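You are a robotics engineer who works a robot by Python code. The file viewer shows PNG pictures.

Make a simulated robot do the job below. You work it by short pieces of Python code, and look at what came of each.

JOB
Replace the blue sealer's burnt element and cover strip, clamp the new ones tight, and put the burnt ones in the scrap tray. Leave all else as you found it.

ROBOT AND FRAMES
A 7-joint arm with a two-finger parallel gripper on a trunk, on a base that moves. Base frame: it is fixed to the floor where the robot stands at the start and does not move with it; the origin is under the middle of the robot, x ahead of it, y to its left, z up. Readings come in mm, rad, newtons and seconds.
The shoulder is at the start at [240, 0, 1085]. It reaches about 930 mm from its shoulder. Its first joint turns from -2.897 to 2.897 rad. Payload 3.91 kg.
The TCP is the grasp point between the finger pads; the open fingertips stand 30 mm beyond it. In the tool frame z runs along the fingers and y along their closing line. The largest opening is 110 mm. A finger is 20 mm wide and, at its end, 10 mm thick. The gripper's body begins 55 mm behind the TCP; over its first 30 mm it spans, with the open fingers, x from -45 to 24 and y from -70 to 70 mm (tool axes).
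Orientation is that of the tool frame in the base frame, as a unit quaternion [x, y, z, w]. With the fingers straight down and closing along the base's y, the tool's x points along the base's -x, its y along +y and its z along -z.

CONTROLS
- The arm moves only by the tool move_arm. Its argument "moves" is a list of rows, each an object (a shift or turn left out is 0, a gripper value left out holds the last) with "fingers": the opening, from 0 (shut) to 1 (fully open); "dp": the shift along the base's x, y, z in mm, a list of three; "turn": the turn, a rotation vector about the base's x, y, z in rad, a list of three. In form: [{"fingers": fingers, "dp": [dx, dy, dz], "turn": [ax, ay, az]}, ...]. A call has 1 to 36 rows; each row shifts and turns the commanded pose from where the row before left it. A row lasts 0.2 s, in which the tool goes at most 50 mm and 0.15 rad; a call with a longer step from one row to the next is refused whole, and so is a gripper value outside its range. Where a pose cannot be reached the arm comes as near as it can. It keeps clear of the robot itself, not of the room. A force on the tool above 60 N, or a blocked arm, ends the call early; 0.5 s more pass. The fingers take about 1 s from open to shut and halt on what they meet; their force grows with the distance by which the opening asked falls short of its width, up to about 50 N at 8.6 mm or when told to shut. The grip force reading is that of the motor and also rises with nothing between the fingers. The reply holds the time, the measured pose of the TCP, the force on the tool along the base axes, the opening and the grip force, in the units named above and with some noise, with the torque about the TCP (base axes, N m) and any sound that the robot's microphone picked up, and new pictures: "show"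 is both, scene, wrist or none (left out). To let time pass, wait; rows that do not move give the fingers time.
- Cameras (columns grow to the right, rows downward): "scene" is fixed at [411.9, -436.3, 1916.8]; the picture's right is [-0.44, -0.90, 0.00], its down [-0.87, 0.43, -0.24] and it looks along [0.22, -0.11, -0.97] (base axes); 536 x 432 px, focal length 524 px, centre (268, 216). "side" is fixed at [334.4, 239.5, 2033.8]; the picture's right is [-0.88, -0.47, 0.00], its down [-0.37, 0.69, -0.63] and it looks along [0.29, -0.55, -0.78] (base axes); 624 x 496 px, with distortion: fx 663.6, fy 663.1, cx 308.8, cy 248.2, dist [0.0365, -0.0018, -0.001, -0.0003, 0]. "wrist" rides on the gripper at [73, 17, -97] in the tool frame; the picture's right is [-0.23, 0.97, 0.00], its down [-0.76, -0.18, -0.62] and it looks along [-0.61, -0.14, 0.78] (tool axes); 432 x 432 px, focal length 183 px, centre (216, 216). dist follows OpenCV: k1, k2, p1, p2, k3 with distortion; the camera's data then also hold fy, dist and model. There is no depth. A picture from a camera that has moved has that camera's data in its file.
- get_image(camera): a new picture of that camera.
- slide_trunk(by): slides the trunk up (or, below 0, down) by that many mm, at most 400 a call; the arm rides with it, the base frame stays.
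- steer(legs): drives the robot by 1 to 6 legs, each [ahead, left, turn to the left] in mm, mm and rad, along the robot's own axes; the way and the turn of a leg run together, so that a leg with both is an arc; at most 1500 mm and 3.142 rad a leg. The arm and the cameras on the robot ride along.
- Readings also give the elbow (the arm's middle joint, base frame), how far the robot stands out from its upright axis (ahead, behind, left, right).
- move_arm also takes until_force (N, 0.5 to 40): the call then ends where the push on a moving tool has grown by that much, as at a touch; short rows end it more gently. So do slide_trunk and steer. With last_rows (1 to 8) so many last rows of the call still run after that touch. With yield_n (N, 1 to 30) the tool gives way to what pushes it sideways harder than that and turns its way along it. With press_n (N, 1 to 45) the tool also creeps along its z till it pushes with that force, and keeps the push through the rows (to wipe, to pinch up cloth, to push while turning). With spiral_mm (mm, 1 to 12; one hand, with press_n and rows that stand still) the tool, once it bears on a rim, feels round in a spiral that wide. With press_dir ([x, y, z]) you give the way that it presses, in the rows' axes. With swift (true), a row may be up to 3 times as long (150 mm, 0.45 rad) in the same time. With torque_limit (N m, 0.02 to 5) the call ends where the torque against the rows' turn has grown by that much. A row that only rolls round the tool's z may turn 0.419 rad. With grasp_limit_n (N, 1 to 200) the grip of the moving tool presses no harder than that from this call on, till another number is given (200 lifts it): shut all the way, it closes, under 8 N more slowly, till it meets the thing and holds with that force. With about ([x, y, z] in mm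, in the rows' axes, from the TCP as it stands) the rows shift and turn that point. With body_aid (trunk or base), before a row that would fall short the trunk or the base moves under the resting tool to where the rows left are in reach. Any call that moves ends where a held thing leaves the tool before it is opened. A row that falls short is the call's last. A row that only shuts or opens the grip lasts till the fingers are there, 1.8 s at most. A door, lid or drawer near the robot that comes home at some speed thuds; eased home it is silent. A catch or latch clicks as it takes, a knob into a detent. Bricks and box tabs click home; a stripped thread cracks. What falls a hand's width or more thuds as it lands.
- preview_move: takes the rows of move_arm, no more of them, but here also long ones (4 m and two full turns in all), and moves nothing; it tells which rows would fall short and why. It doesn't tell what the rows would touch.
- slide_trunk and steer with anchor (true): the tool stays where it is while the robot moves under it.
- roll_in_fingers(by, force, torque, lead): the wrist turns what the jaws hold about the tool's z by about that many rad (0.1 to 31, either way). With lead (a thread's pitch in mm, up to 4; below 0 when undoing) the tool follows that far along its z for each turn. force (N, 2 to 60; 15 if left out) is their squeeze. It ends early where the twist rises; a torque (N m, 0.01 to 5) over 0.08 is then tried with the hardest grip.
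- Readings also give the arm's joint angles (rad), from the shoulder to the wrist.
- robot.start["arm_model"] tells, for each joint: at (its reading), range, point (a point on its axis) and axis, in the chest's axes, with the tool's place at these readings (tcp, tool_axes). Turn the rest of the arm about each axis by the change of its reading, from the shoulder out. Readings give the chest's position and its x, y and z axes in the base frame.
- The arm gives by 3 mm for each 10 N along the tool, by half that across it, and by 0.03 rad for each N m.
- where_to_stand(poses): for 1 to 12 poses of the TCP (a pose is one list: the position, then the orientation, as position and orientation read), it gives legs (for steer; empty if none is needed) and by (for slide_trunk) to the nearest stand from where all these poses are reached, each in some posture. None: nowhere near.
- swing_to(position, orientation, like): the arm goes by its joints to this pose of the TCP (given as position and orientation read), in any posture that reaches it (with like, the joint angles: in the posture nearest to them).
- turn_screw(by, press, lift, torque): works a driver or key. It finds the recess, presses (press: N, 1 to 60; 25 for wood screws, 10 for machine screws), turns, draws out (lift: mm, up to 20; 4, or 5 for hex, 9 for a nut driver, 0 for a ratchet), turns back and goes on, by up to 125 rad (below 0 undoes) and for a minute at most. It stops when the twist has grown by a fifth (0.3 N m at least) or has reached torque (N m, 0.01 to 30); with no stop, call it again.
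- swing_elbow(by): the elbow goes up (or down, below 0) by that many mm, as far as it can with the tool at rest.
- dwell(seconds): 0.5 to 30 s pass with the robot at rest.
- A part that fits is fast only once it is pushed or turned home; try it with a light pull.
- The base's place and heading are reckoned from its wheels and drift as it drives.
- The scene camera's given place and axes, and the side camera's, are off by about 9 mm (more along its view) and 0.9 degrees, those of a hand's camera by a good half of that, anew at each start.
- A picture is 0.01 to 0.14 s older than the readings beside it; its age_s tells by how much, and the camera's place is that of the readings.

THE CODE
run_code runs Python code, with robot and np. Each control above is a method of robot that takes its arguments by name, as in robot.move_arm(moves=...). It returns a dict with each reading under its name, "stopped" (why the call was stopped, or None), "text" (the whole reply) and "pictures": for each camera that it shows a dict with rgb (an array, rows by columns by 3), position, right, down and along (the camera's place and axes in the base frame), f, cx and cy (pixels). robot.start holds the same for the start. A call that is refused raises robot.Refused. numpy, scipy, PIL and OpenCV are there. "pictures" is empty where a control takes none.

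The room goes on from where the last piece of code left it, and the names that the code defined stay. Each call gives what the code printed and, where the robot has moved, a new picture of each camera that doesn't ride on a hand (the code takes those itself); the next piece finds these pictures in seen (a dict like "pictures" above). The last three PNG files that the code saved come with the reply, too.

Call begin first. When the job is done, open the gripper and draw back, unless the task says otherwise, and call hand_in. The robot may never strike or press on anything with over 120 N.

Request:
begin()

```text
The code runs in /workdir/runs/start0.
time: 0.0
position: [555.1, 1.6, 1087.6]
orientation: [0.001, 1.0, 0.0, 0.001]
contact_force: [0.7, 0.6, -0.6]
ft_torque: [-0.01, 0.05, 0.02]
grip_width: 110.1
grasp_force: 0.0
joint angles: [-1.176, 1.785, 1.025, 2.238, 1.047, 1.84, 1.946]
elbow: [403.7, 309.3, 1181.4]
trunk travel left (down, up): [-600.0, 82.0]
robot x, y, heading: [0.5, -0.8, -0.006]
stands out: [603.0, 340.0, 374.0, 340.0]
chest position: [140.0, -0.1, 1084.5]
chest axes: [[1.0, 0.0, 0.0], [0.0, 1.0, 0.0], [0.0, 0.0, 1.0]]
at 0 s; pictures: scene, side
```

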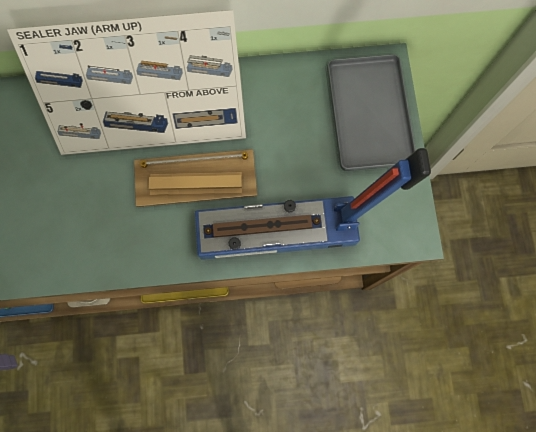

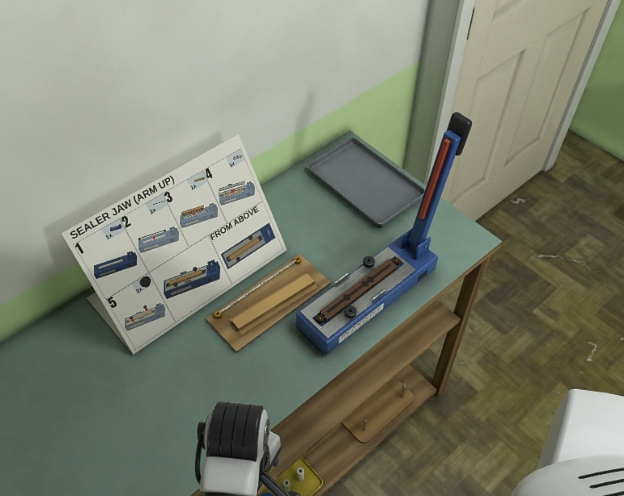

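```python
from PIL import Image
import cv2, json
print(robot.start.keys())
for k,v in robot.start.items():
    if k not in ('pictures',): print(k, v)
for c,p in robot.start['pictures'].items():
    print(c, {k:(v if k!='rgb' else v.shape) for k,v in p.items()})
def crop(p,box,s,name):
    rgb = p['rgb'] if isinstance(p,dict) else p
    im=Image.fromarray(np.asarray(rgb).astype(np.uint8)).crop(box)
    im=im.resize((int(im.width*s),int(im.height*s)),Image.LANCZOS); im.save(name)
P=robot.start['pictures']
crop(P['scene'],(0,0,270,170),4,'a.png')
crop(P['scene'],(120,130,440,290),4,'b.png')
crop(P['side'],(190,200,470,380),4,'c.png')
```

```text
dict_keys(['stopped', 'text', 'time', 'position', 'orientation', 'contact_force', 'ft_torque', 'grip_width', 'grasp_force', 'joint angles', 'elbow', 'trunk travel left (down, up)', 'robot x, y, heading', 'stands out', 'chest position', 'chest axes', 'pictures', 'arm_model'])
stopped None
text time: 0.0
position: [555.1, 1.6, 1087.6]
orientation: [0.001, 1.0, 0.0, 0.001]
contact_force: [0.7, 0.6, -0.6]
ft_torque: [-0.01, 0.05, 0.02]
grip_width: 110.1
grasp_force: 0.0
joint angles: [-1.176, 1.785, 1.025, 2.238, 1.047, 1.84, 1.946]
elbow: [403.7, 309.3, 1181.4]
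trunk travel left (down, up): [-600.0, 82.0]
robot x, y, heading: [0.5, -0.8, -0.006]
stands out: [603.0, 340.0, 374.0, 340.0]
chest position: [140.0, -0.1, 1084.5]
chest axes: [[1.0, 0.0, 0.0], [0.0, 1.0, 0.0], [0.0, 0.0, 1.0]]
time 0.0
position [555.1, 1.6, 1087.6]
orientation [0.001, 1.0, 0.0, 0.001]
contact_force [0.7, 0.6, -0.6]
ft_torque [-0.01, 0.05, 0.02]
grip_width 110.1
grasp_force 0.0
joint angles [-1.176, 1.785, 1.025, 2.238, 1.047, 1.84, 1.946]
elbow [403.7, 309.3, 1181.4]
trunk travel left (down, up) [-600.0, 82.0]
robot x, y, heading [0.5, -0.8, -0.006]
stands out [603.0, 340.0, 374.0, 340.0]
chest position [140.0, -0.1, 1084.5]
chest axes [[1.0, 0.0, 0.0], [0.0, 1.0, 0.0], [0.0, 0.0, 1.0]]
arm_model {'at': [-1.17565, 1.78617, 1.02398, 2.23751, 1.04702, 1.84028, 1.94552], 'range': [[-2.86234, 2.86234], [-1.15192, 2.16421], [-2.56563, 2.56563], [0.03491, 2.56563], [-2.86234, 2.86234], [-2.00713, 2.00713], [-3.00197, 3.00197]], 'point': [[100.0, 0.0, 100.0], [100.0, 0.0, 0.0], [140.6, 97.4, 23.1], [261.7, 309.4, 94.9], [329.1, 221.7, 142.6], [415.6, 2.2, 208.0], [415.6, 2.1, 138.0]], 'axis': [[0.0, 0.0, -1.0], [0.923, -0.3849, 0.0], [0.376, 0.9016, 0.2138], [0.5501, -0.0316, -0.8345], [0.3534, -0.8966, 0.2669], [0.9303, 0.3667, 0.0], [0.0002, -0.0006, -1.0]], 'slides': [False, False, False, False, False, False, False], 'tcp': [415.6, 2.1, 3.0], 'tool_axes': [[-1.0, -0.0008, -0.0002], [-0.0008, 1.0, -0.0006], [0.0002, -0.0006, -1.0]]}
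scene {'position': array([ 411.9, -436.3, 1916.8]), 'right': array([-0.4399, -0.898 ,  0.    ]), 'down': array([-0.8717,  0.427 , -0.2403]), 'along': array([ 0.2158, -0.1057, -0.9707]), 'f': 523.6, 'cx': 268.0, 'cy': 216.0, 'age_s': 0.125, 'rgb': (432, 536, 3)}
wrist {'position': array([ 482.9,   18.7, 1185.8]), 'right': array([ 2.255e-01,  9.742e-01, -6.000e-04]), 'down': array([ 0.7609, -0.1758,  0.6246]), 'along': array([ 0.6084, -0.1413, -0.7809]), 'f': 183.4, 'cx': 216.0, 'cy': 216.0, 'age_s': 0.128, 'rgb': (432, 432, 3)}
side {'position': array([ 334.4,  239.5, 2033.8]), 'right': array([-0.8828, -0.4697,  0.    ]), 'down': array([-0.366 ,  0.6879, -0.6268]), 'along': array([ 0.2944, -0.5533, -0.7792]), 'f': 663.6, 'cx': 308.8, 'cy': 248.2, 'fy': 663.1, 'dist': array([ 0.0365, -0.0018, -0.001 , -0.0003,  0.    ]), 'model': 'radial', 'age_s': 0.093, 'rgb': (496, 624, 3)}
at 0 s; pictures: a.png, b.png, c.png
```

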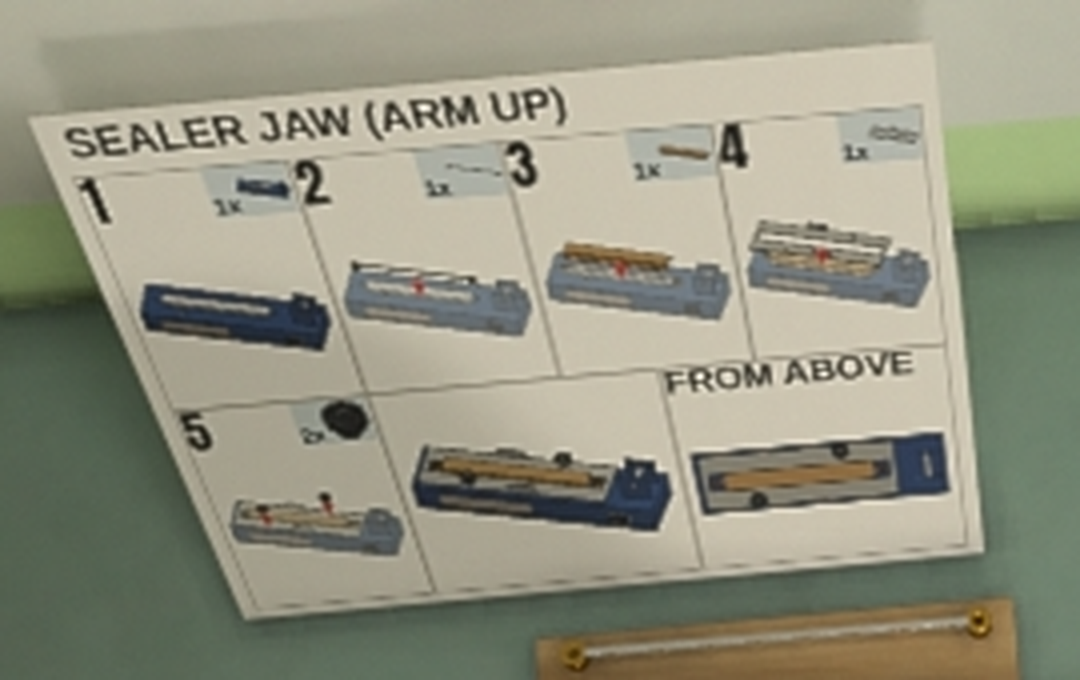

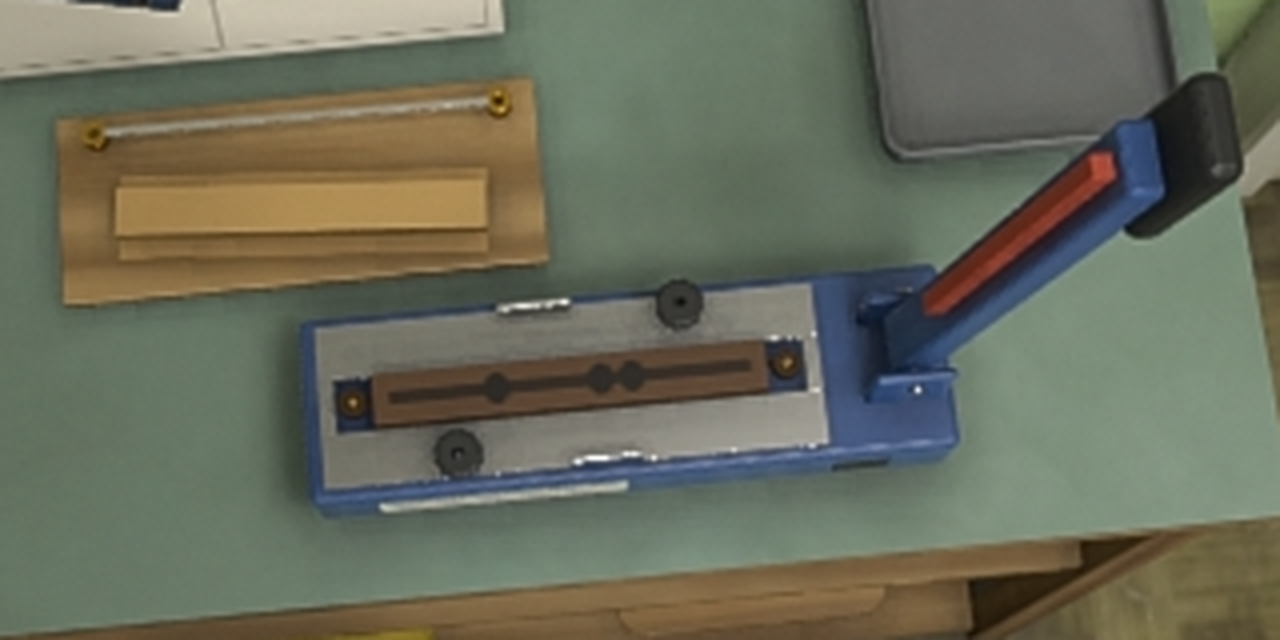

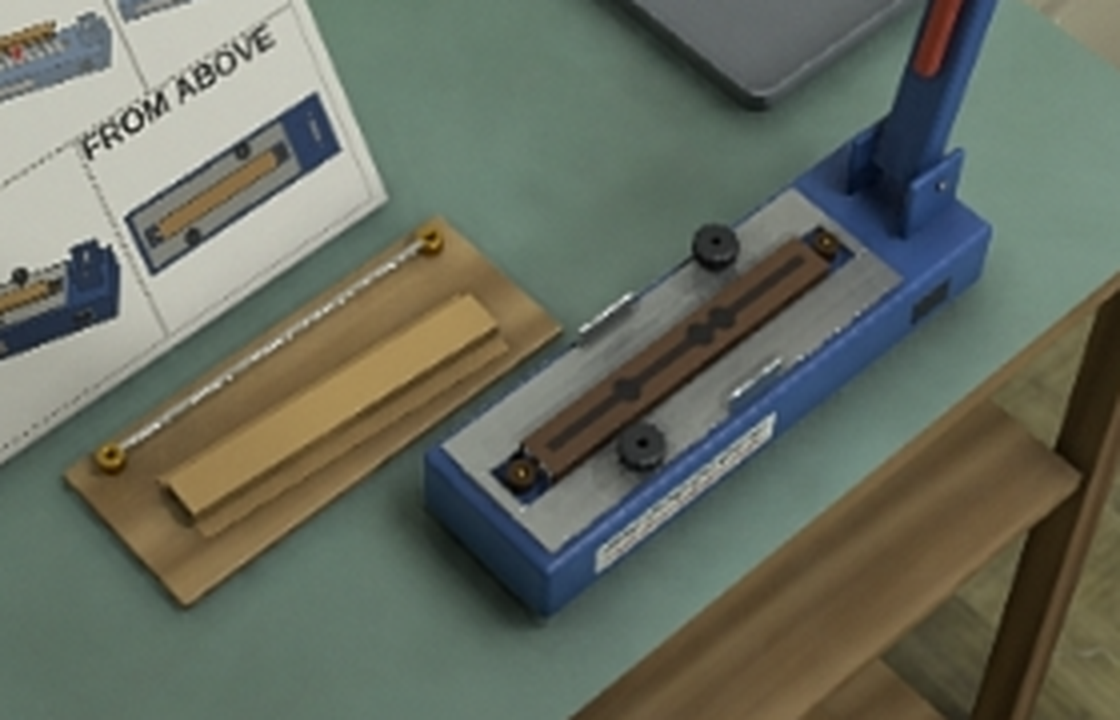

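```python
from scipy.spatial.transform import Rotation as Rot
np.set_printoptions(precision=2,suppress=True,linewidth=150)
def ray(p,u,v):
    fx=p['f']; fy=p.get('fy',fx)
    x=(u-p['cx'])/fx; y=(v-p['cy'])/fy
    if 'dist' in p:
        K=np.array([[fx,0,p['cx']],[0,fy,p['cy']],[0,0,1]])
        x,y=cv2.undistortPoints(np.array([[[u,v]]],float),K,np.array(p['dist'],float))[0,0]
    d=np.array(p['right'])*x+np.array(p['down'])*y+np.array(p['along'])
    return np.array(p['position'],float), d/np.linalg.norm(d)
def tri(obs):
    A=np.zeros((3,3));b=np.zeros(3);rs=[]
    for p,u,v in obs:
        o,d=ray(p,u,v); M=np.eye(3)-np.outer(d,d); A+=M;b+=M@o; rs.append((o,M))
    X=np.linalg.solve(A,b)
    return X,[round(float(np.linalg.norm(M@(X-o))),2) for o,M in rs]
def onz(p,u,v,z):
    o,d=ray(p,u,v); return o+d*(z-o[2])/d[2]
def proj(p,X):
    d=np.array(X,float)-np.array(p['position']); x=d@p['right']/(d@p['along']); y=d@p['down']/(d@p['along'])
    if 'dist' in p:
        k1,k2,p1,p2,k3=p['dist']; r2=x*x+y*y; c=1+k1*r2+k2*r2**2+k3*r2**3
        x,y=x*c+2*p1*x*y+p2*(r2+2*x*x), y*c+p1*(r2+2*y*y)+2*p2*x*y
    return np.array([p['cx']+p['f']*x,p['cy']+p.get('fy',p['f'])*y])
sc,sd=P['scene'],P['side']
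pts={'nutA':((458,452),(641,443)),'nutB':((680,302),(716,243)),'pinL':((353,402),(520,474)),'pinR':((787,362),(827,242)),
'newL':((95,135),(110,457)),'newR':((499,101),(430,240)),'plateFL':((324,488),(555,552)),'plateBL':((316,328),(441,447)),'plateFR':((829,443),(903,276)),'plateBR':((811,284),(795,189)),
'boardFL':((64,304),(185,606)),'boardBL':((56,119),(65,478)),'boardFR':((549,263),(563,329)),'boardBR':((532,80),(440,216)),
'tabF':((612,458),(755,380)),'tabB':((534,305),(607,313))}
for k,(a,b) in pts.items():
    print(k,*tri([(sc,120+a[0]/4,130+a[1]/4),(sd,190+b[0]/4,200+b[1]/4)]))
for k,(a,b) in {'trayFL':((343,168),(380,225)),'trayBL':((329,59),(305,168)),'trayBR':((397,55),(352,134)),'tablecorner':((442,259),(501,242)),'armtop':((421,151),(461,115)),'cardTR':((233,11),(239,135)),'cardTL':((8,29),(62,234)),'cardBL':((61,154),(132,354)),'cardBR':((246,138),(287,250))}.items():
    print(k,*tri([(sc,*a),(sd,*b)]))
crop(P['wrist'],(0,0,432,432),2,'a.png')
crop(P['side'],(250,330,470,496),4,'b.png')
```

```text
nutA [ 615.56 -463.74  895.39] [3.04, 3.04]
nutB [ 634.95 -596.48  899.59] [3.09, 3.09]
pinL [ 665.83 -427.35  879.32] [2.73, 2.73]
pinR [ 584.9  -632.41  890.03] [3.6, 3.6]
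newL [ 878.28 -361.97  829.69] [1.08, 1.08]
newR [ 795.45 -568.53  836.27] [1.94, 1.94]
plateFL [ 631.15 -395.96  876.52] [4.22, 4.22]
plateBL [ 711.34 -426.34  873.26] [2.5, 2.5]
plateFR [ 539.72 -632.85  886.4 ] [3.13, 3.13]
plateBR [ 616.93 -663.49  883.58] [3.71, 3.71]
boardFL [ 799.93 -308.49  817.84] [2.38, 2.38]
boardBL [ 899.64 -345.46  817.82] [2.84, 2.84]
boardFR [ 702.83 -553.96  827.38] [1.98, 1.98]
boardBR [ 801.01 -590.94  829.9 ] [1.76, 1.76]
tabF [ 581.08 -531.63  888.26] [2.42, 2.42]
tabB [ 667.44 -530.36  894.33] [2.81, 2.81]
trayFL [ 670.92 -744.72  846.91] [3.33, 3.33]
trayBL [ 924.32 -844.88  830.92] [2.03, 2.03]
trayBR [ 847.8  -966.22  880.18] [1.76, 1.76]
tablecorner [ 405.36 -841.59  830.58] [4.4, 4.4]
armtop [ 546.58 -743.73 1229.55] [7.95, 7.95]
cardTR [ 969.76 -638.74 1083.08] [0.06, 0.06]
cardTL [1125.76 -256.58 1069.64] [0.06, 0.06]
cardBL [ 988.38 -203.65  813.53] [0.61, 0.61]
cardBR [ 834.86 -589.78  826.13] [1.72, 1.72]
at 0 s; pictures: a.png, b.png
```

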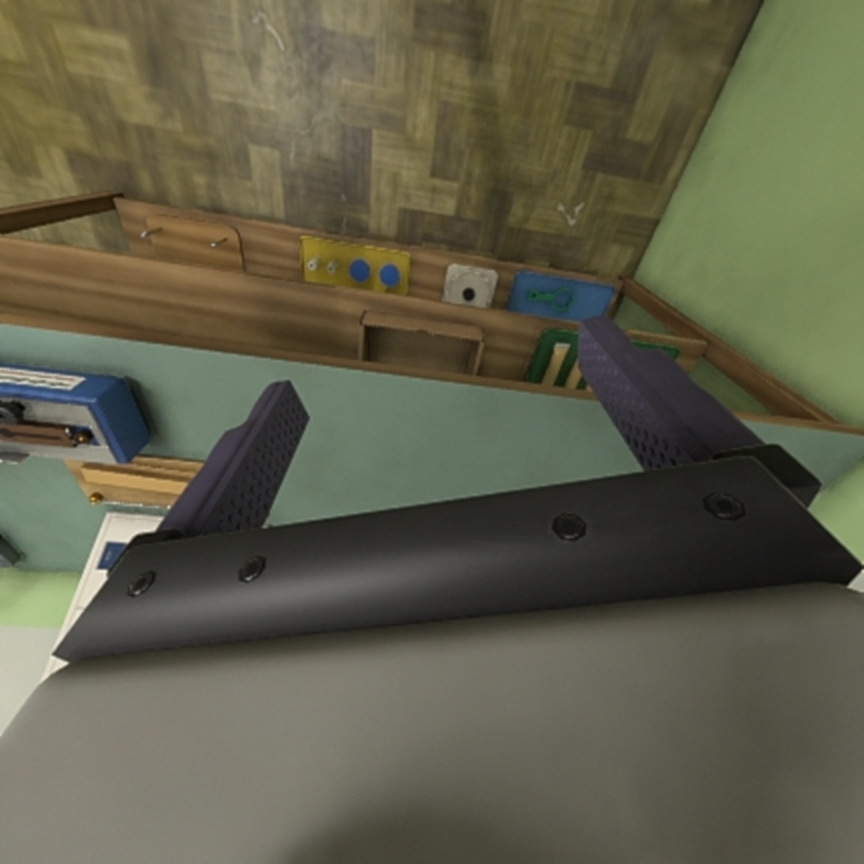

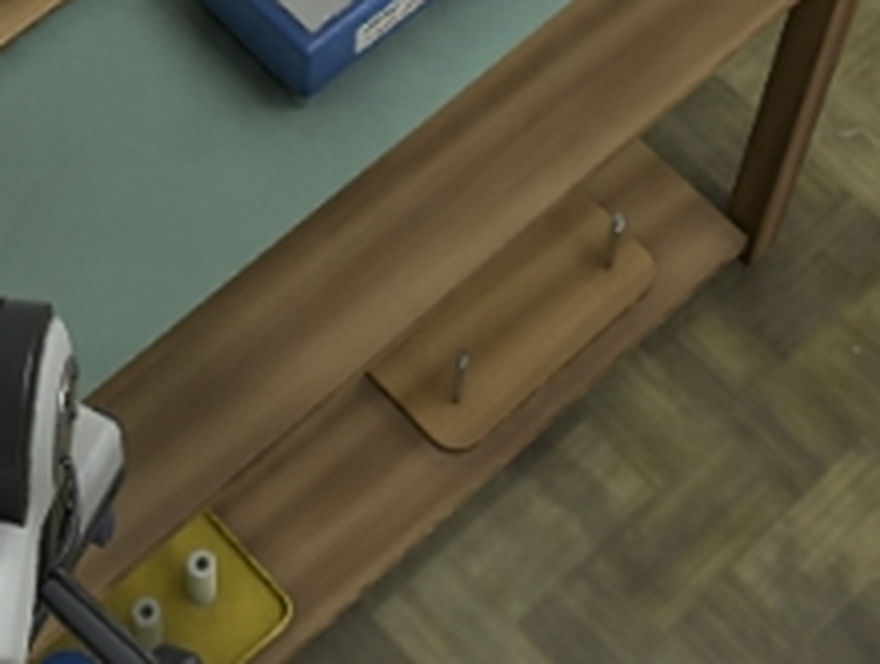

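```python
r=robot.steer(legs=[[0,0,-0.37],[190,-240,0]])
print(r['text'])
w=robot.get_image(camera='wrist')
print(w.keys()); print(w['text'])
crop(w['pictures']['wrist'],(0,0,432,432),2,'a.png')
```

```text
time: 3.9
position: [609.1, -490.0, 1086.3]
orientation: [0.177, 0.984, 0.0, 0.0]
contact_force: [0.6, -0.3, 1.0]
ft_torque: [-0.02, -0.01, 0.02]
grip_width: 110.1
grasp_force: 0.0
joint angles: [-1.176, 1.785, 1.025, 2.238, 1.047, 1.84, 1.946]
elbow: [571.9, -147.9, 1180.4]
trunk travel left (down, up): [-600.0, 82.0]
robot x, y, heading: [88.6, -294.4, -0.36]
stands out: [603.0, 340.0, 373.0, 340.0]
chest position: [219.0, -345.9, 1083.8]
chest axes: [[0.9369, -0.3495, -0.0002], [0.3495, 0.9369, 0.0003], [0.0001, -0.0004, 1.0]]
dict_keys(['stopped', 'text', 'taken', 'pictures'])
taken
at 4 s; pictures: scene, side, a.png
```

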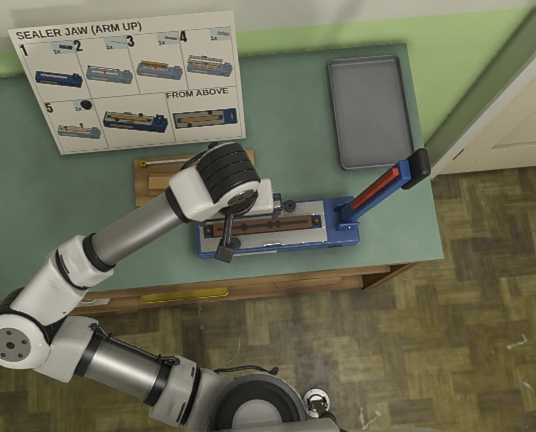

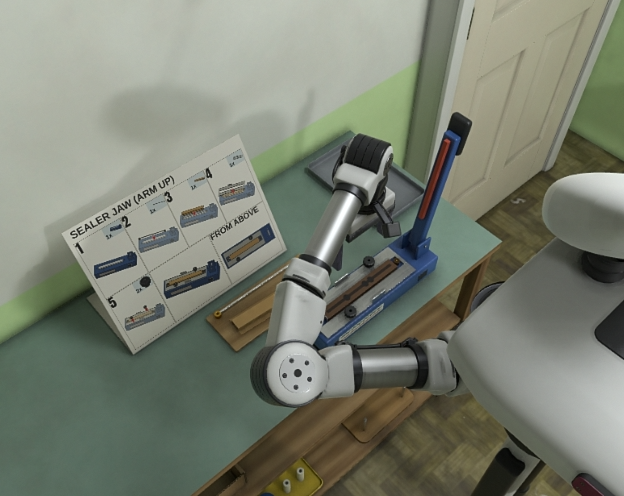

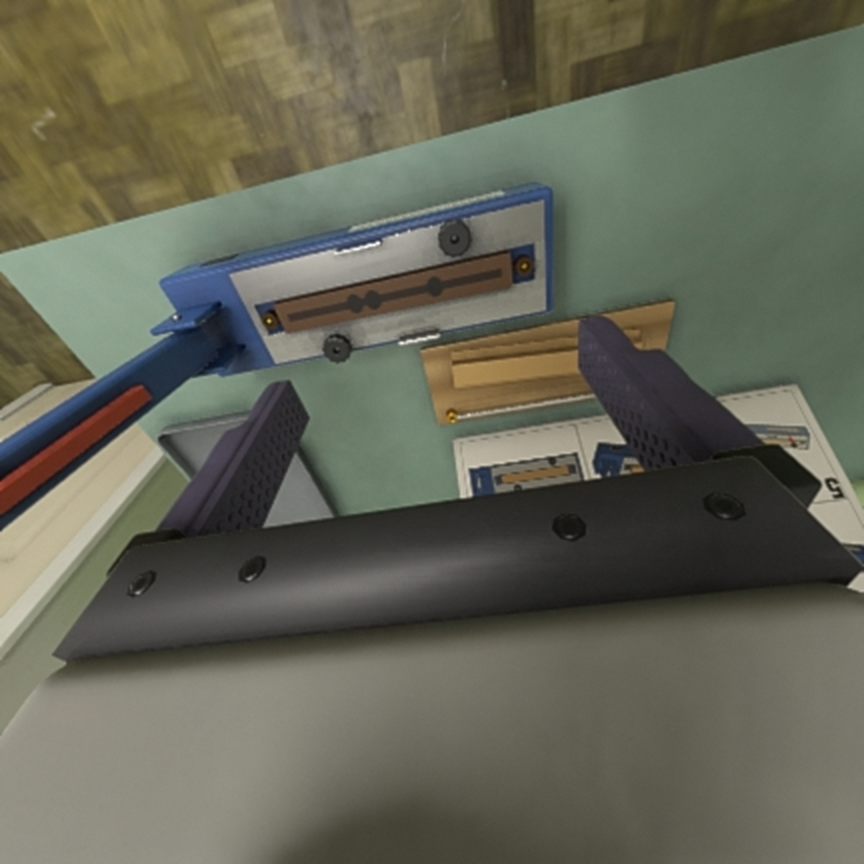

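```python
TH=-0.376
RT=Rot.from_rotvec([0,0,TH]); MT=RT.as_matrix()
def toT(X): return MT.T@np.array(X,float)
def toB(X): return MT@np.array(X,float)
R0=Rot.from_quat([0,1,0,0])
def Rdown(yaw=0,pitch=0,roll=0):
    # in T frame; yaw about z, pitch>0: fingers point forward; roll>0: fingers point left
    return Rot.from_rotvec([0,0,yaw])*Rot.from_rotvec([0,-pitch,0])*Rot.from_rotvec([roll,0,0])*R0
last=r
def pose(r=None):
    r=r or last
    return toT(r['position']), RT.inv()*Rot.from_quat(r['orientation'])
def brief(r=None):
    r=r or last
    p,R=pose(r); e=(R*R0.inv()).as_rotvec()
    print('t',r['time'],'T',p,'rot',np.round(e,3).tolist(),'F',toT(r['contact_force']),'M',toT(r['ft_torque']),'grip',r['grip_width'],r['grasp_force'],'stop',r['stopped'], {k:v for k,v in r.items() if 'sound' in k or 'heard' in k})
def mv(rows,**kw):
    global last
    last=robot.move_arm(moves=rows,**kw); return last
def rows_to(p,R=None,step=40,astep=0.13,fingers=None,frm=None):
    p0,Rc=frm or pose()
    d=np.array(p,float)-p0
    rv=np.zeros(3) if R is None else (R*Rc.inv()).as_rotvec()
    n=int(max(1,np.ceil(np.linalg.norm(d)/step),np.ceil(np.linalg.norm(rv)/astep)))
    row={'dp':toB(d/n).tolist(),'turn':toB(rv/n).tolist()}
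    if fingers is not None: row['fingers']=fingers
    return [dict(row) for _ in range(n)]
def goto(p,R=None,step=40,astep=0.13,fingers=None,quiet=False,**kw):
    rows=rows_to(p,R,step,astep,fingers)
    for i in range(0,len(rows),36):
        r=mv(rows[i:i+36],**kw)
        if r['stopped']: break
    if not quiet or r['stopped']: brief()
    return r
def still(n=3,**kw):
    return mv([{'dp':[0,0,0]}]*n,**kw)
shots={}
def shot(name,cam='wrist'):
    p=dict(robot.get_image(camera=cam)['pictures'][cam])
    for k in ('position','right','down','along'): p[k]=toT(p[k])
    p['tcp'],p['R']=pose(); p['grip']=last['grip_width']
    shots[name]=p; return p
goto([776,-240,1000],Rdown()); still(); brief()
p=shot('s1'); crop(p,(0,0,432,300),3,'a.png')
print(p['position'],p['along'],p['R'].inv().apply(p['position']-p['tcp']))
rows=rows_to([745,-215,945],Rdown(0,0.7))
print(robot.preview_move(moves=rows))
```

```text
t 4.9 T [ 776.31 -237.96 1001.8 ] rot [0.001, 0.004, 0.002] F [0.   0.54 0.  ] M [-0.01 -0.02  0.02] grip 110.1 0.0 stop None {}
t 5.6 T [ 776.52 -238.2  1001.4 ] rot [0.002, 0.002, 0.002] F [ 0.08  0.35 -0.1 ] M [ 0.01  0.03 -0.01] grip 110.1 0.0 stop None {}
[ 703.55 -223.57 1098.4 ] [ 0.6  -0.14 -0.78] [ 73.17  14.93 -96.81]
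{'stopped': None, 'text': 'would fall short: row 4, 5, 6 (row 4: joint 4 at its end (1 is at the shoulder); short by 12.0 mm and 0.122 rad; the last pose is in reach with the trunk moved by -200.0 mm; with body_aid the robot looks for a place from which the rows are in reach)', 'would fall short': 'row 4, 5, 6 (row 4: joint 4 at its end (1 is at the shoulder); short by 12.0 mm and 0.122 rad; the last pose is in reach with the trunk moved by -200.0 mm; with body_aid the robot looks for a place from which the rows are in reach)', 'pictures': {}}
at 6 s; pictures: scene, side, a.png
```

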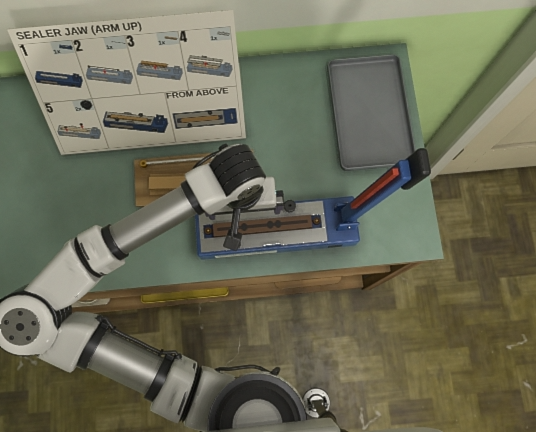

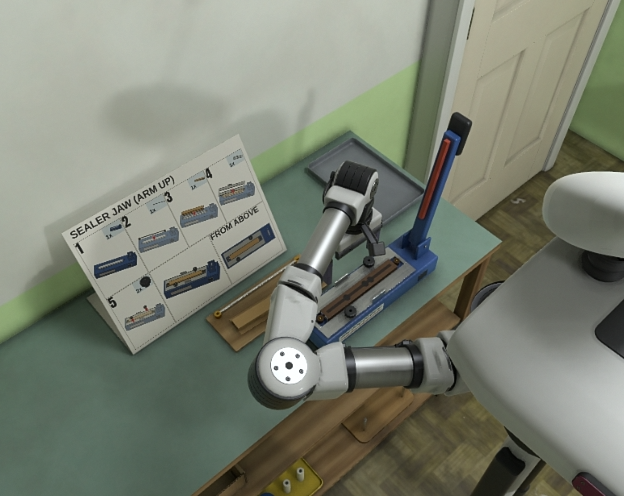

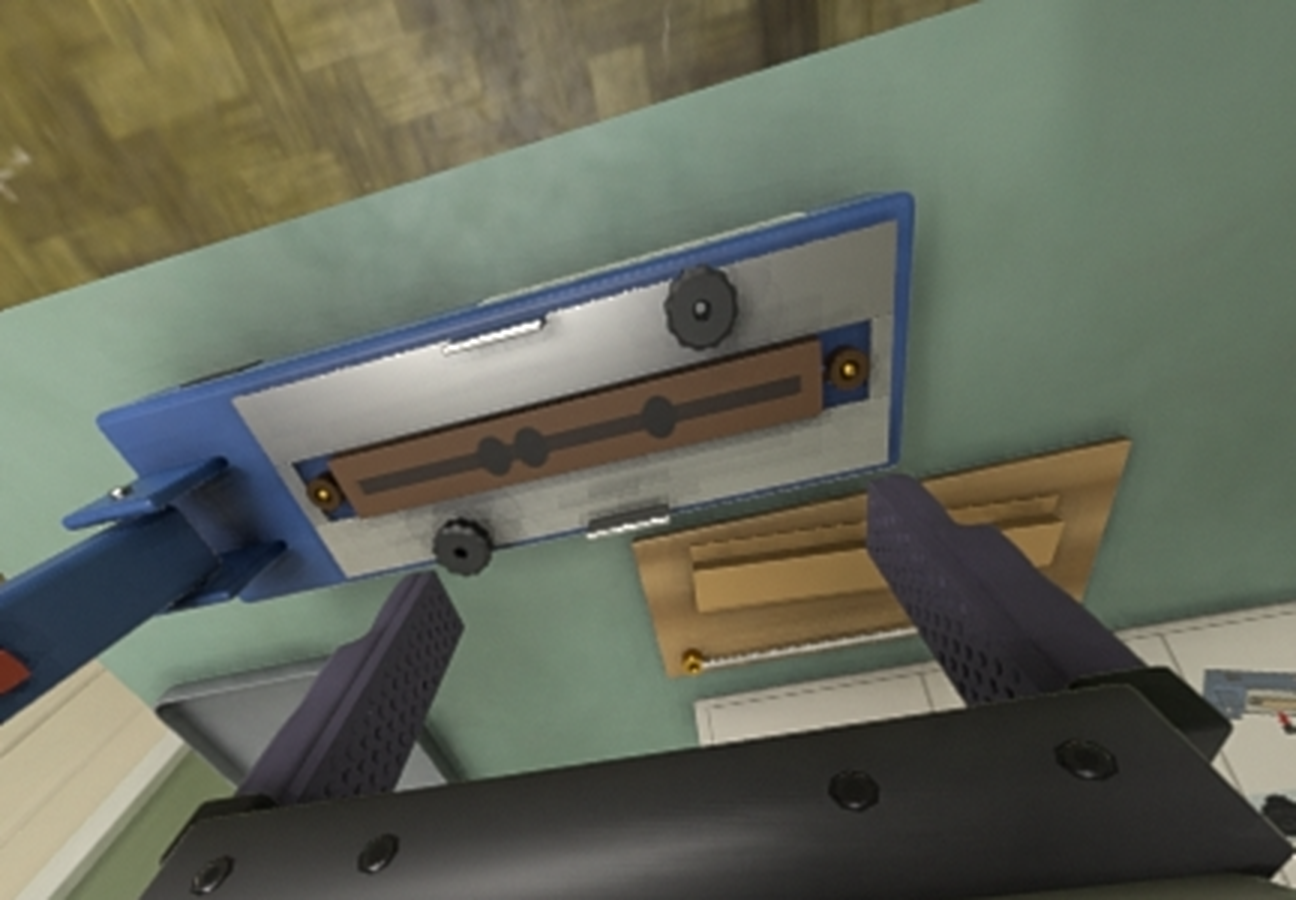

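```python
for i in range(4):
    last=robot.dwell(seconds=0.5); p=shot('tmp'); print(pose()[0],p['position'],p['R'].inv().apply(p['position']-p['tcp']),np.round((p['R']*R0.inv()).as_rotvec(),4).tolist(), last['joint angles'])
for tgt,Rr in [([745,-185,945],Rdown(-0.3,0.45)),([745,-185,945],Rdown(-0.5,0.6)),([735,-200,945],Rdown(0,0.35))]:
    print(robot.preview_move(moves=rows_to(tgt,Rr))['text'])
```

```text
[ 776.52 -238.2  1001.4 ] [ 703.64 -223.54 1098.4 ] [ 73.07  14.96 -96.81] [0.0016, 0.0023, 0.002] [-1.15, 1.744, 1.281, 2.274, 1.248, 1.677, 1.993]
[ 776.52 -238.2  1001.4 ] [ 703.64 -223.54 1098.4 ] [ 73.07  14.96 -96.81] [0.0016, 0.0023, 0.002] [-1.15, 1.744, 1.281, 2.274, 1.248, 1.677, 1.993]
[ 776.52 -238.2  1001.4 ] [ 703.64 -223.54 1098.4 ] [ 73.07  14.96 -96.81] [0.0016, 0.0023, 0.002] [-1.15, 1.744, 1.281, 2.274, 1.248, 1.677, 1.993]
[ 776.52 -238.2  1001.4 ] [ 703.64 -223.54 1098.5 ] [ 73.07  14.96 -96.91] [0.0016, 0.0023, 0.002] [-1.15, 1.744, 1.281, 2.274, 1.248, 1.677, 1.993]
would fall short: row 4, 5 (row 4: joint 4 at its end (1 is at the shoulder); short by 6.0 mm and 0.035 rad; the last pose is in reach with the trunk moved by -100.0 mm; with body_aid the robot looks for a place from which the rows are in reach)
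would fall short: row 4, 5, 6 (row 4: joint 4 at its end (1 is at the shoulder); short by 3.0 mm and 0.017 rad; the last pose is in reach with the trunk moved by -150.0 mm; with body_aid the robot looks for a place from which the rows are in reach)
would fall short: row 3 (row 3: joint 4 at its end (1 is at the shoulder); short by 22.0 mm and 0.087 rad; the last pose is in reach with the trunk moved by -100.0 mm; with body_aid the robot looks for a place from which the rows are in reach)
at 8 s; pictures: scene, side
```

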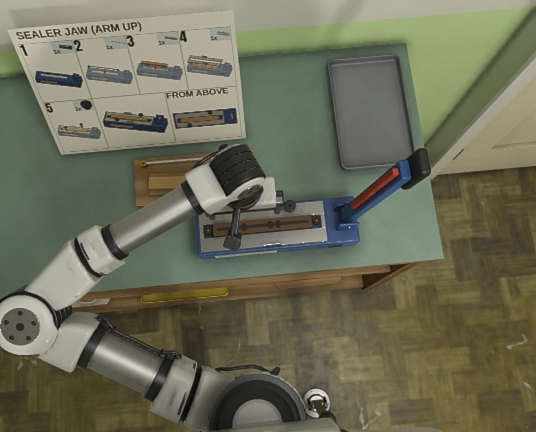

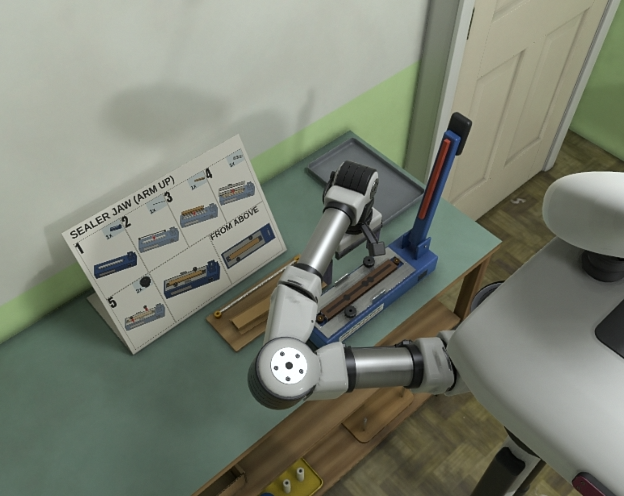

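```python
last=robot.steer(legs=[[-150,0,0]]); brief()
rows=rows_to([740,-225,950],Rdown(0,0.65))
print(robot.preview_move(moves=rows)['text'])
```

```text
t 9.7 T [ 626.57 -240.2  1001.8 ] rot [0.002, 0.002, 0.004] F [0.82 0.11 0.  ] M [-0.01  0.03  0.01] grip 110.1 0.0 stop None {}
every row is in reach
at 10 s; pictures: scene, side
```

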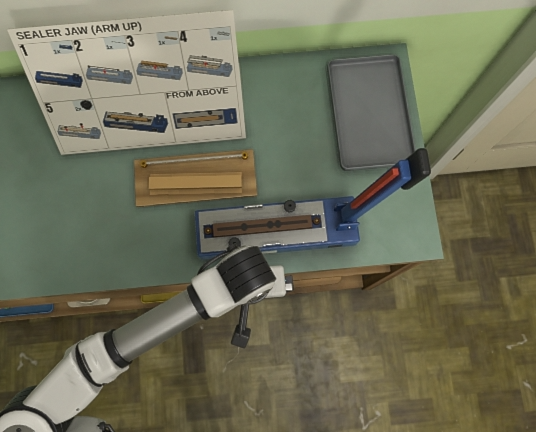

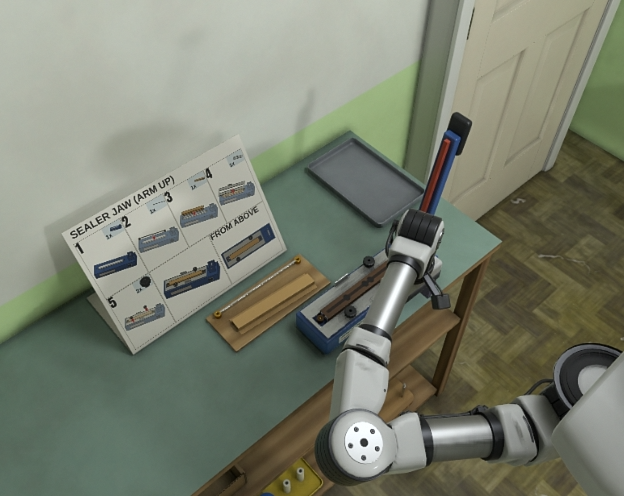

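```python
goto([740,-235,950],Rdown(0,0.65)); still(); brief()
p=shot('label')
im=Image.fromarray(p['rgb']).rotate(180); 
crop(np.array(im),(0,130,432,432),3,'a.png')
print(p['position'],p['R'].inv().apply(p['position']-p['tcp']))
```

```text
t 11.3 T [ 739.11 -234.69  948.8 ] rot [0.001, -0.648, 0.0] F [ 0.2  -0.78 -0.3 ] M [ 0.01 -0.03 -0.02] grip 110.1 0.1 stop None {}
t 11.9 T [ 738.78 -234.39  948.8 ] rot [0.001, -0.649, 0.002] F [ 0.61 -0.19  0.2 ] M [0.   0.02 0.02] grip 110.1 0.0 stop None {}
[ 621.98 -217.93  982.8 ] [ 72.52  16.75 -97.62]
at 12 s; pictures: scene, side, a.png
```

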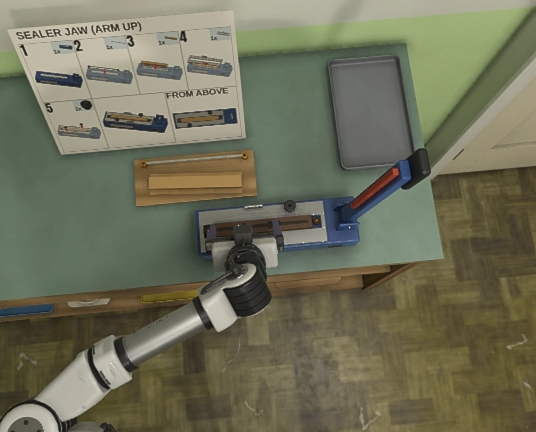

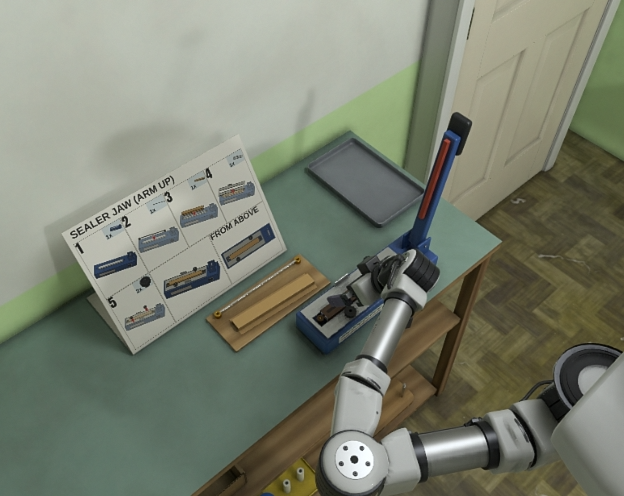

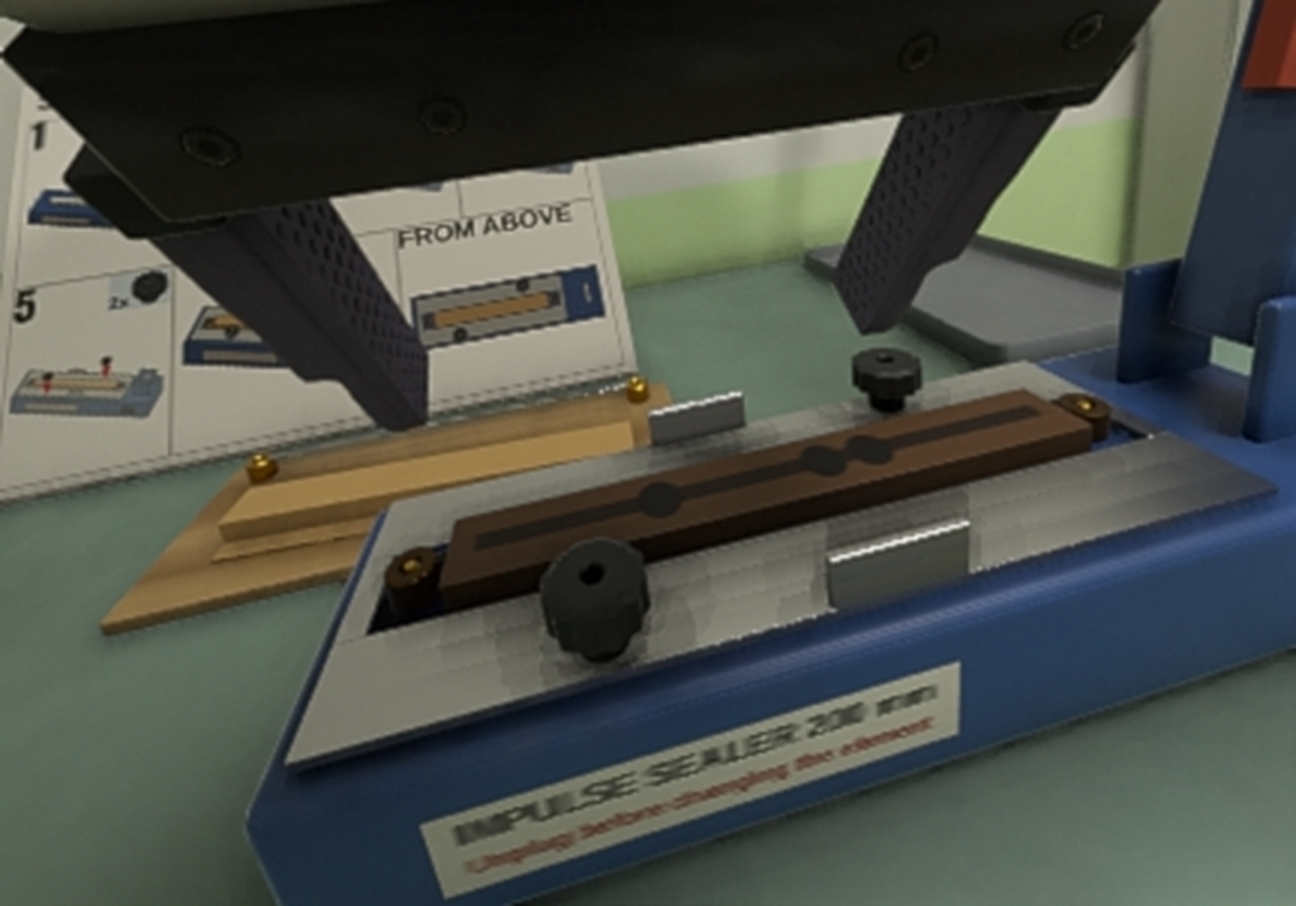

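```python
goto([680,-260,960],Rdown(0,0.55))
goto([670,-400,930],Rdown(0,0.5)); still(); brief()
p=shot('inlet')
im=Image.fromarray(p['rgb']).rotate(180); 
crop(np.array(im),(0,130,432,432),3,'a.png')
```

```text
t 12.8 T [ 679.96 -261.05  961.3 ] rot [-0.002, -0.553, -0.0] F [-0.26 -0.43 -0.2 ] M [ 0.02  0.03 -0.02] grip 110.1 0.1 stop None {}
t 14.0 T [ 670.36 -400.95  929.5 ] rot [0.004, -0.497, 0.002] F [0.45 0.5  0.3 ] M [ 0.    0.04 -0.01] grip 110.1 0.1 stop None {}
t 14.6 T [ 670.45 -400.91  929.7 ] rot [0.002, -0.497, -0.002] F [-0.57  1.17 -0.2 ] M [-0.01  0.03 -0.01] grip 110.1 0.0 stop None {}
at 15 s; pictures: scene, side, a.png
```

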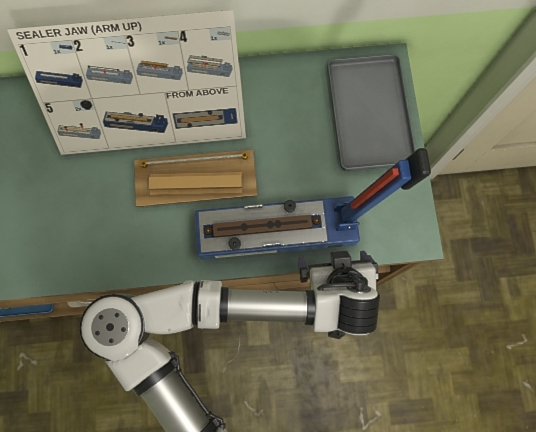

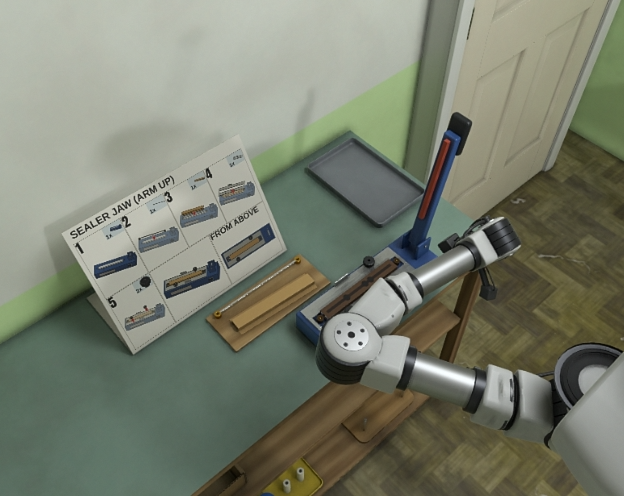

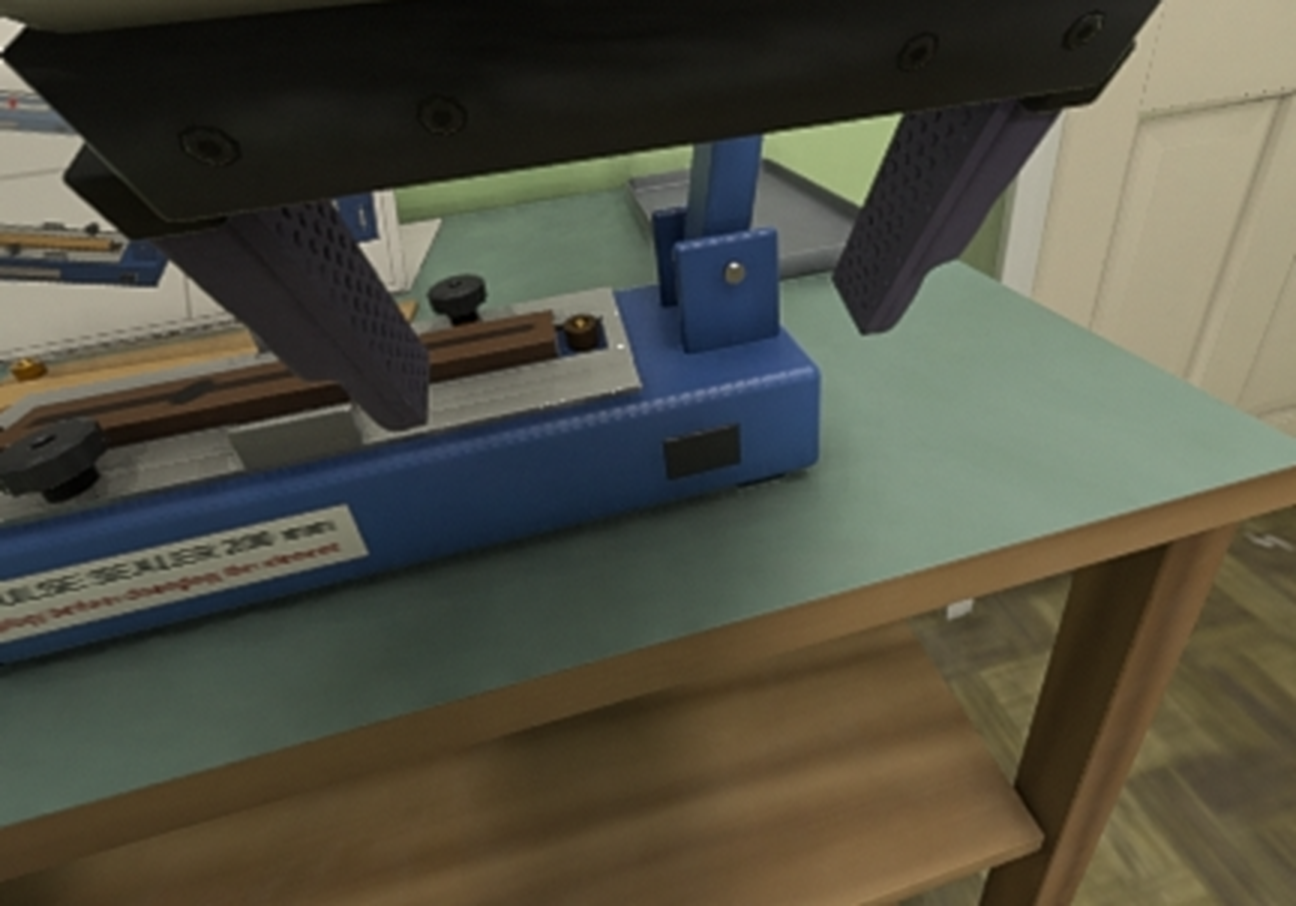

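```python
goto([660,-300,1000],Rdown(0,0.2))
goto([660,-240,1010],Rdown())
last=robot.steer(legs=[[125,0,0]]); brief(); print(last['robot x, y, heading'],toT(last['chest position']),last['joint angles'])
calib=[([790,-250,950],Rdown()),([830,-200,950],Rdown(0.0,-0.2)),([800,-290,945],Rdown(0.6)),([790,-220,945],Rdown(-0.6)),([790,-260,945],Rdown(-1.3)),([790,-250,945],Rdown(1.3))]
for t,Rr in calib: print(robot.preview_move(moves=rows_to(t,Rr))['text'])
```

```text
t 15.9 T [ 659.69 -300.13 1003.8 ] rot [-0.004, -0.205, -0.004] F [-0.65  0.28  0.5 ] M [-0.01  0.01  0.02] grip 110.1 0.1 stop None {}
t 16.7 T [ 661.25 -239.52 1008.  ] rot [-0.003, 0.007, -0.0] F [ 0.22 -0.02 -0.8 ] M [0.02 0.01 0.  ] grip 110.1 0.1 stop None {}
t 18.2 T [ 784.63 -238.33 1006.5 ] rot [-0.003, 0.006, -0.0] F [0.11 0.26 0.6 ] M [ 0.   -0.01 -0.01] grip 110.1 0.1 stop None {}
[62.8, -289.9, -0.362] [ 305.13 -240.78 1083.2 ] [-1.084, 1.712, 1.279, 2.159, 1.281, 1.73, 2.04]
every row is in reach
every row is in reach
every row is in reach
every row is in reach
would fall short: row 9, 10 (row 9: joint 6, 7 at its end (1 is at the shoulder); short by 6.0 mm and 0.122 rad; another posture of the arm reaches the last pose; with body_aid the robot looks for a place from which the rows are in reach)
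every row is in reach
at 18 s; pictures: scene, side
```

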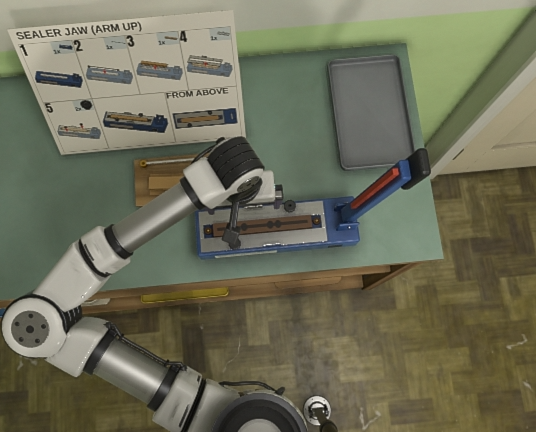

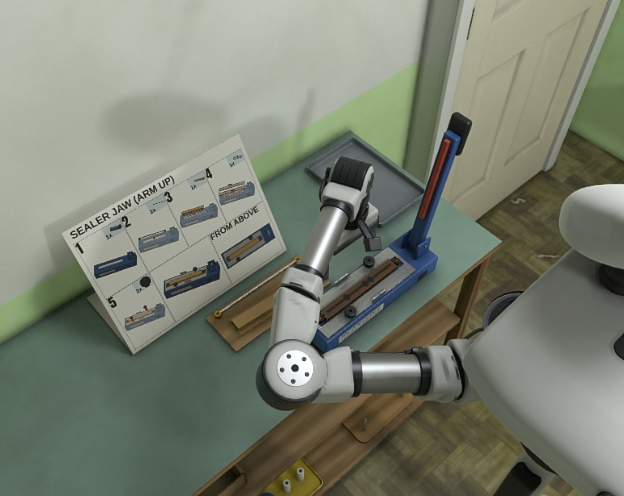

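```python
def settle(p,R,n=2,tol=0.35,**kw):
    for i in range(n):
        still(2)
        p0,Rc=pose()
        if np.linalg.norm(p0-np.array(p))<tol and (R*Rc.inv()).magnitude()<0.003: break
        goto(p,R,quiet=True,**kw)
    still(2)
calib=[([790,-260,950],Rdown()),([830,-200,950],Rdown(0.0,-0.2)),([800,-290,945],Rdown(0.6)),([790,-220,945],Rdown(-0.6)),([780,-240,945],Rdown(1.57)),([775,-250,945],Rdown(3.14))]
for i,(t,Rr) in enumerate(calib[:5]):
    goto(t,Rr,quiet=True); still(3); brief(); p=shot(f'c{i}'); print('  ',p['R'].inv().apply(p['position']-p['tcp']), np.round(p['R'].inv().apply(p['along']),4).tolist(),last['joint angles'])
for i,n in zip([0,2,4],'abc'): crop(shots[f'c{i}'],(0,0,432,290),3,n+'.png')
```

```text
t 19.8 T [ 789.49 -260.17  950.7 ] rot [-0.004, -0.003, -0.0] F [-0.04  0.09  0.4 ] M [-0.   -0.02 -0.03] grip 110.1 0.1 stop None {}
   [ 72.42  17.06 -98.36] [-0.6055, -0.1399, 0.7834] [-1.031, 1.656, 1.407, 2.194, 1.405, 1.649, 1.984]
t 21.3 T [ 831.07 -201.29  949.8 ] rot [0.002, 0.204, -0.0] F [-0.41 -0.59 -0.4 ] M [-0.02  0.02 -0.03] grip 110.1 0.0 stop None {}
   [ 73.37  16.3  -97.51] [-0.6078, -0.1421, 0.7812] [-1.026, 1.696, 1.487, 1.911, 1.267, 1.737, 2.251]
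t 23.5 T [ 801.62 -288.17  945.5 ] rot [0.004, 0.001, 0.596] F [-0.5  -0.63  0.8 ] M [-0.   -0.02 -0.01] grip 110.1 0.0 stop None {}
   [ 73.66  16.29 -97.07] [-0.6052, -0.1412, 0.7835] [-0.949, 1.799, 1.501, 2.147, 1.34, 1.51, 1.368]
t 26.5 T [ 787.24 -219.35  945.1 ] rot [-0.004, -0.001, -0.598] F [-0.48  0.67  0.5 ] M [ 0.01  0.02 -0.03] grip 110.1 0.0 stop None {}
   [ 71.85  17.67 -96.9 ] [-0.6082, -0.1399, 0.7814] [-1.147, 1.681, 1.429, 2.201, 1.396, 1.614, 2.691]
t 31.1 T [ 781.55 -242.24  944.8 ] rot [-0.002, -0.003, 1.567] F [-0.01  1.39  0.2 ] M [ 0.03 -0.03  0.02] grip 110.1 0.0 stop None {}
   [ 73.01  15.25 -96.78] [-0.6087, -0.1396, 0.7811] [-1.115, 1.88, 1.52, 2.224, 1.295, 1.424, 0.497]
at 31 s; pictures: scene, side, a.png, b.png, c.png
```

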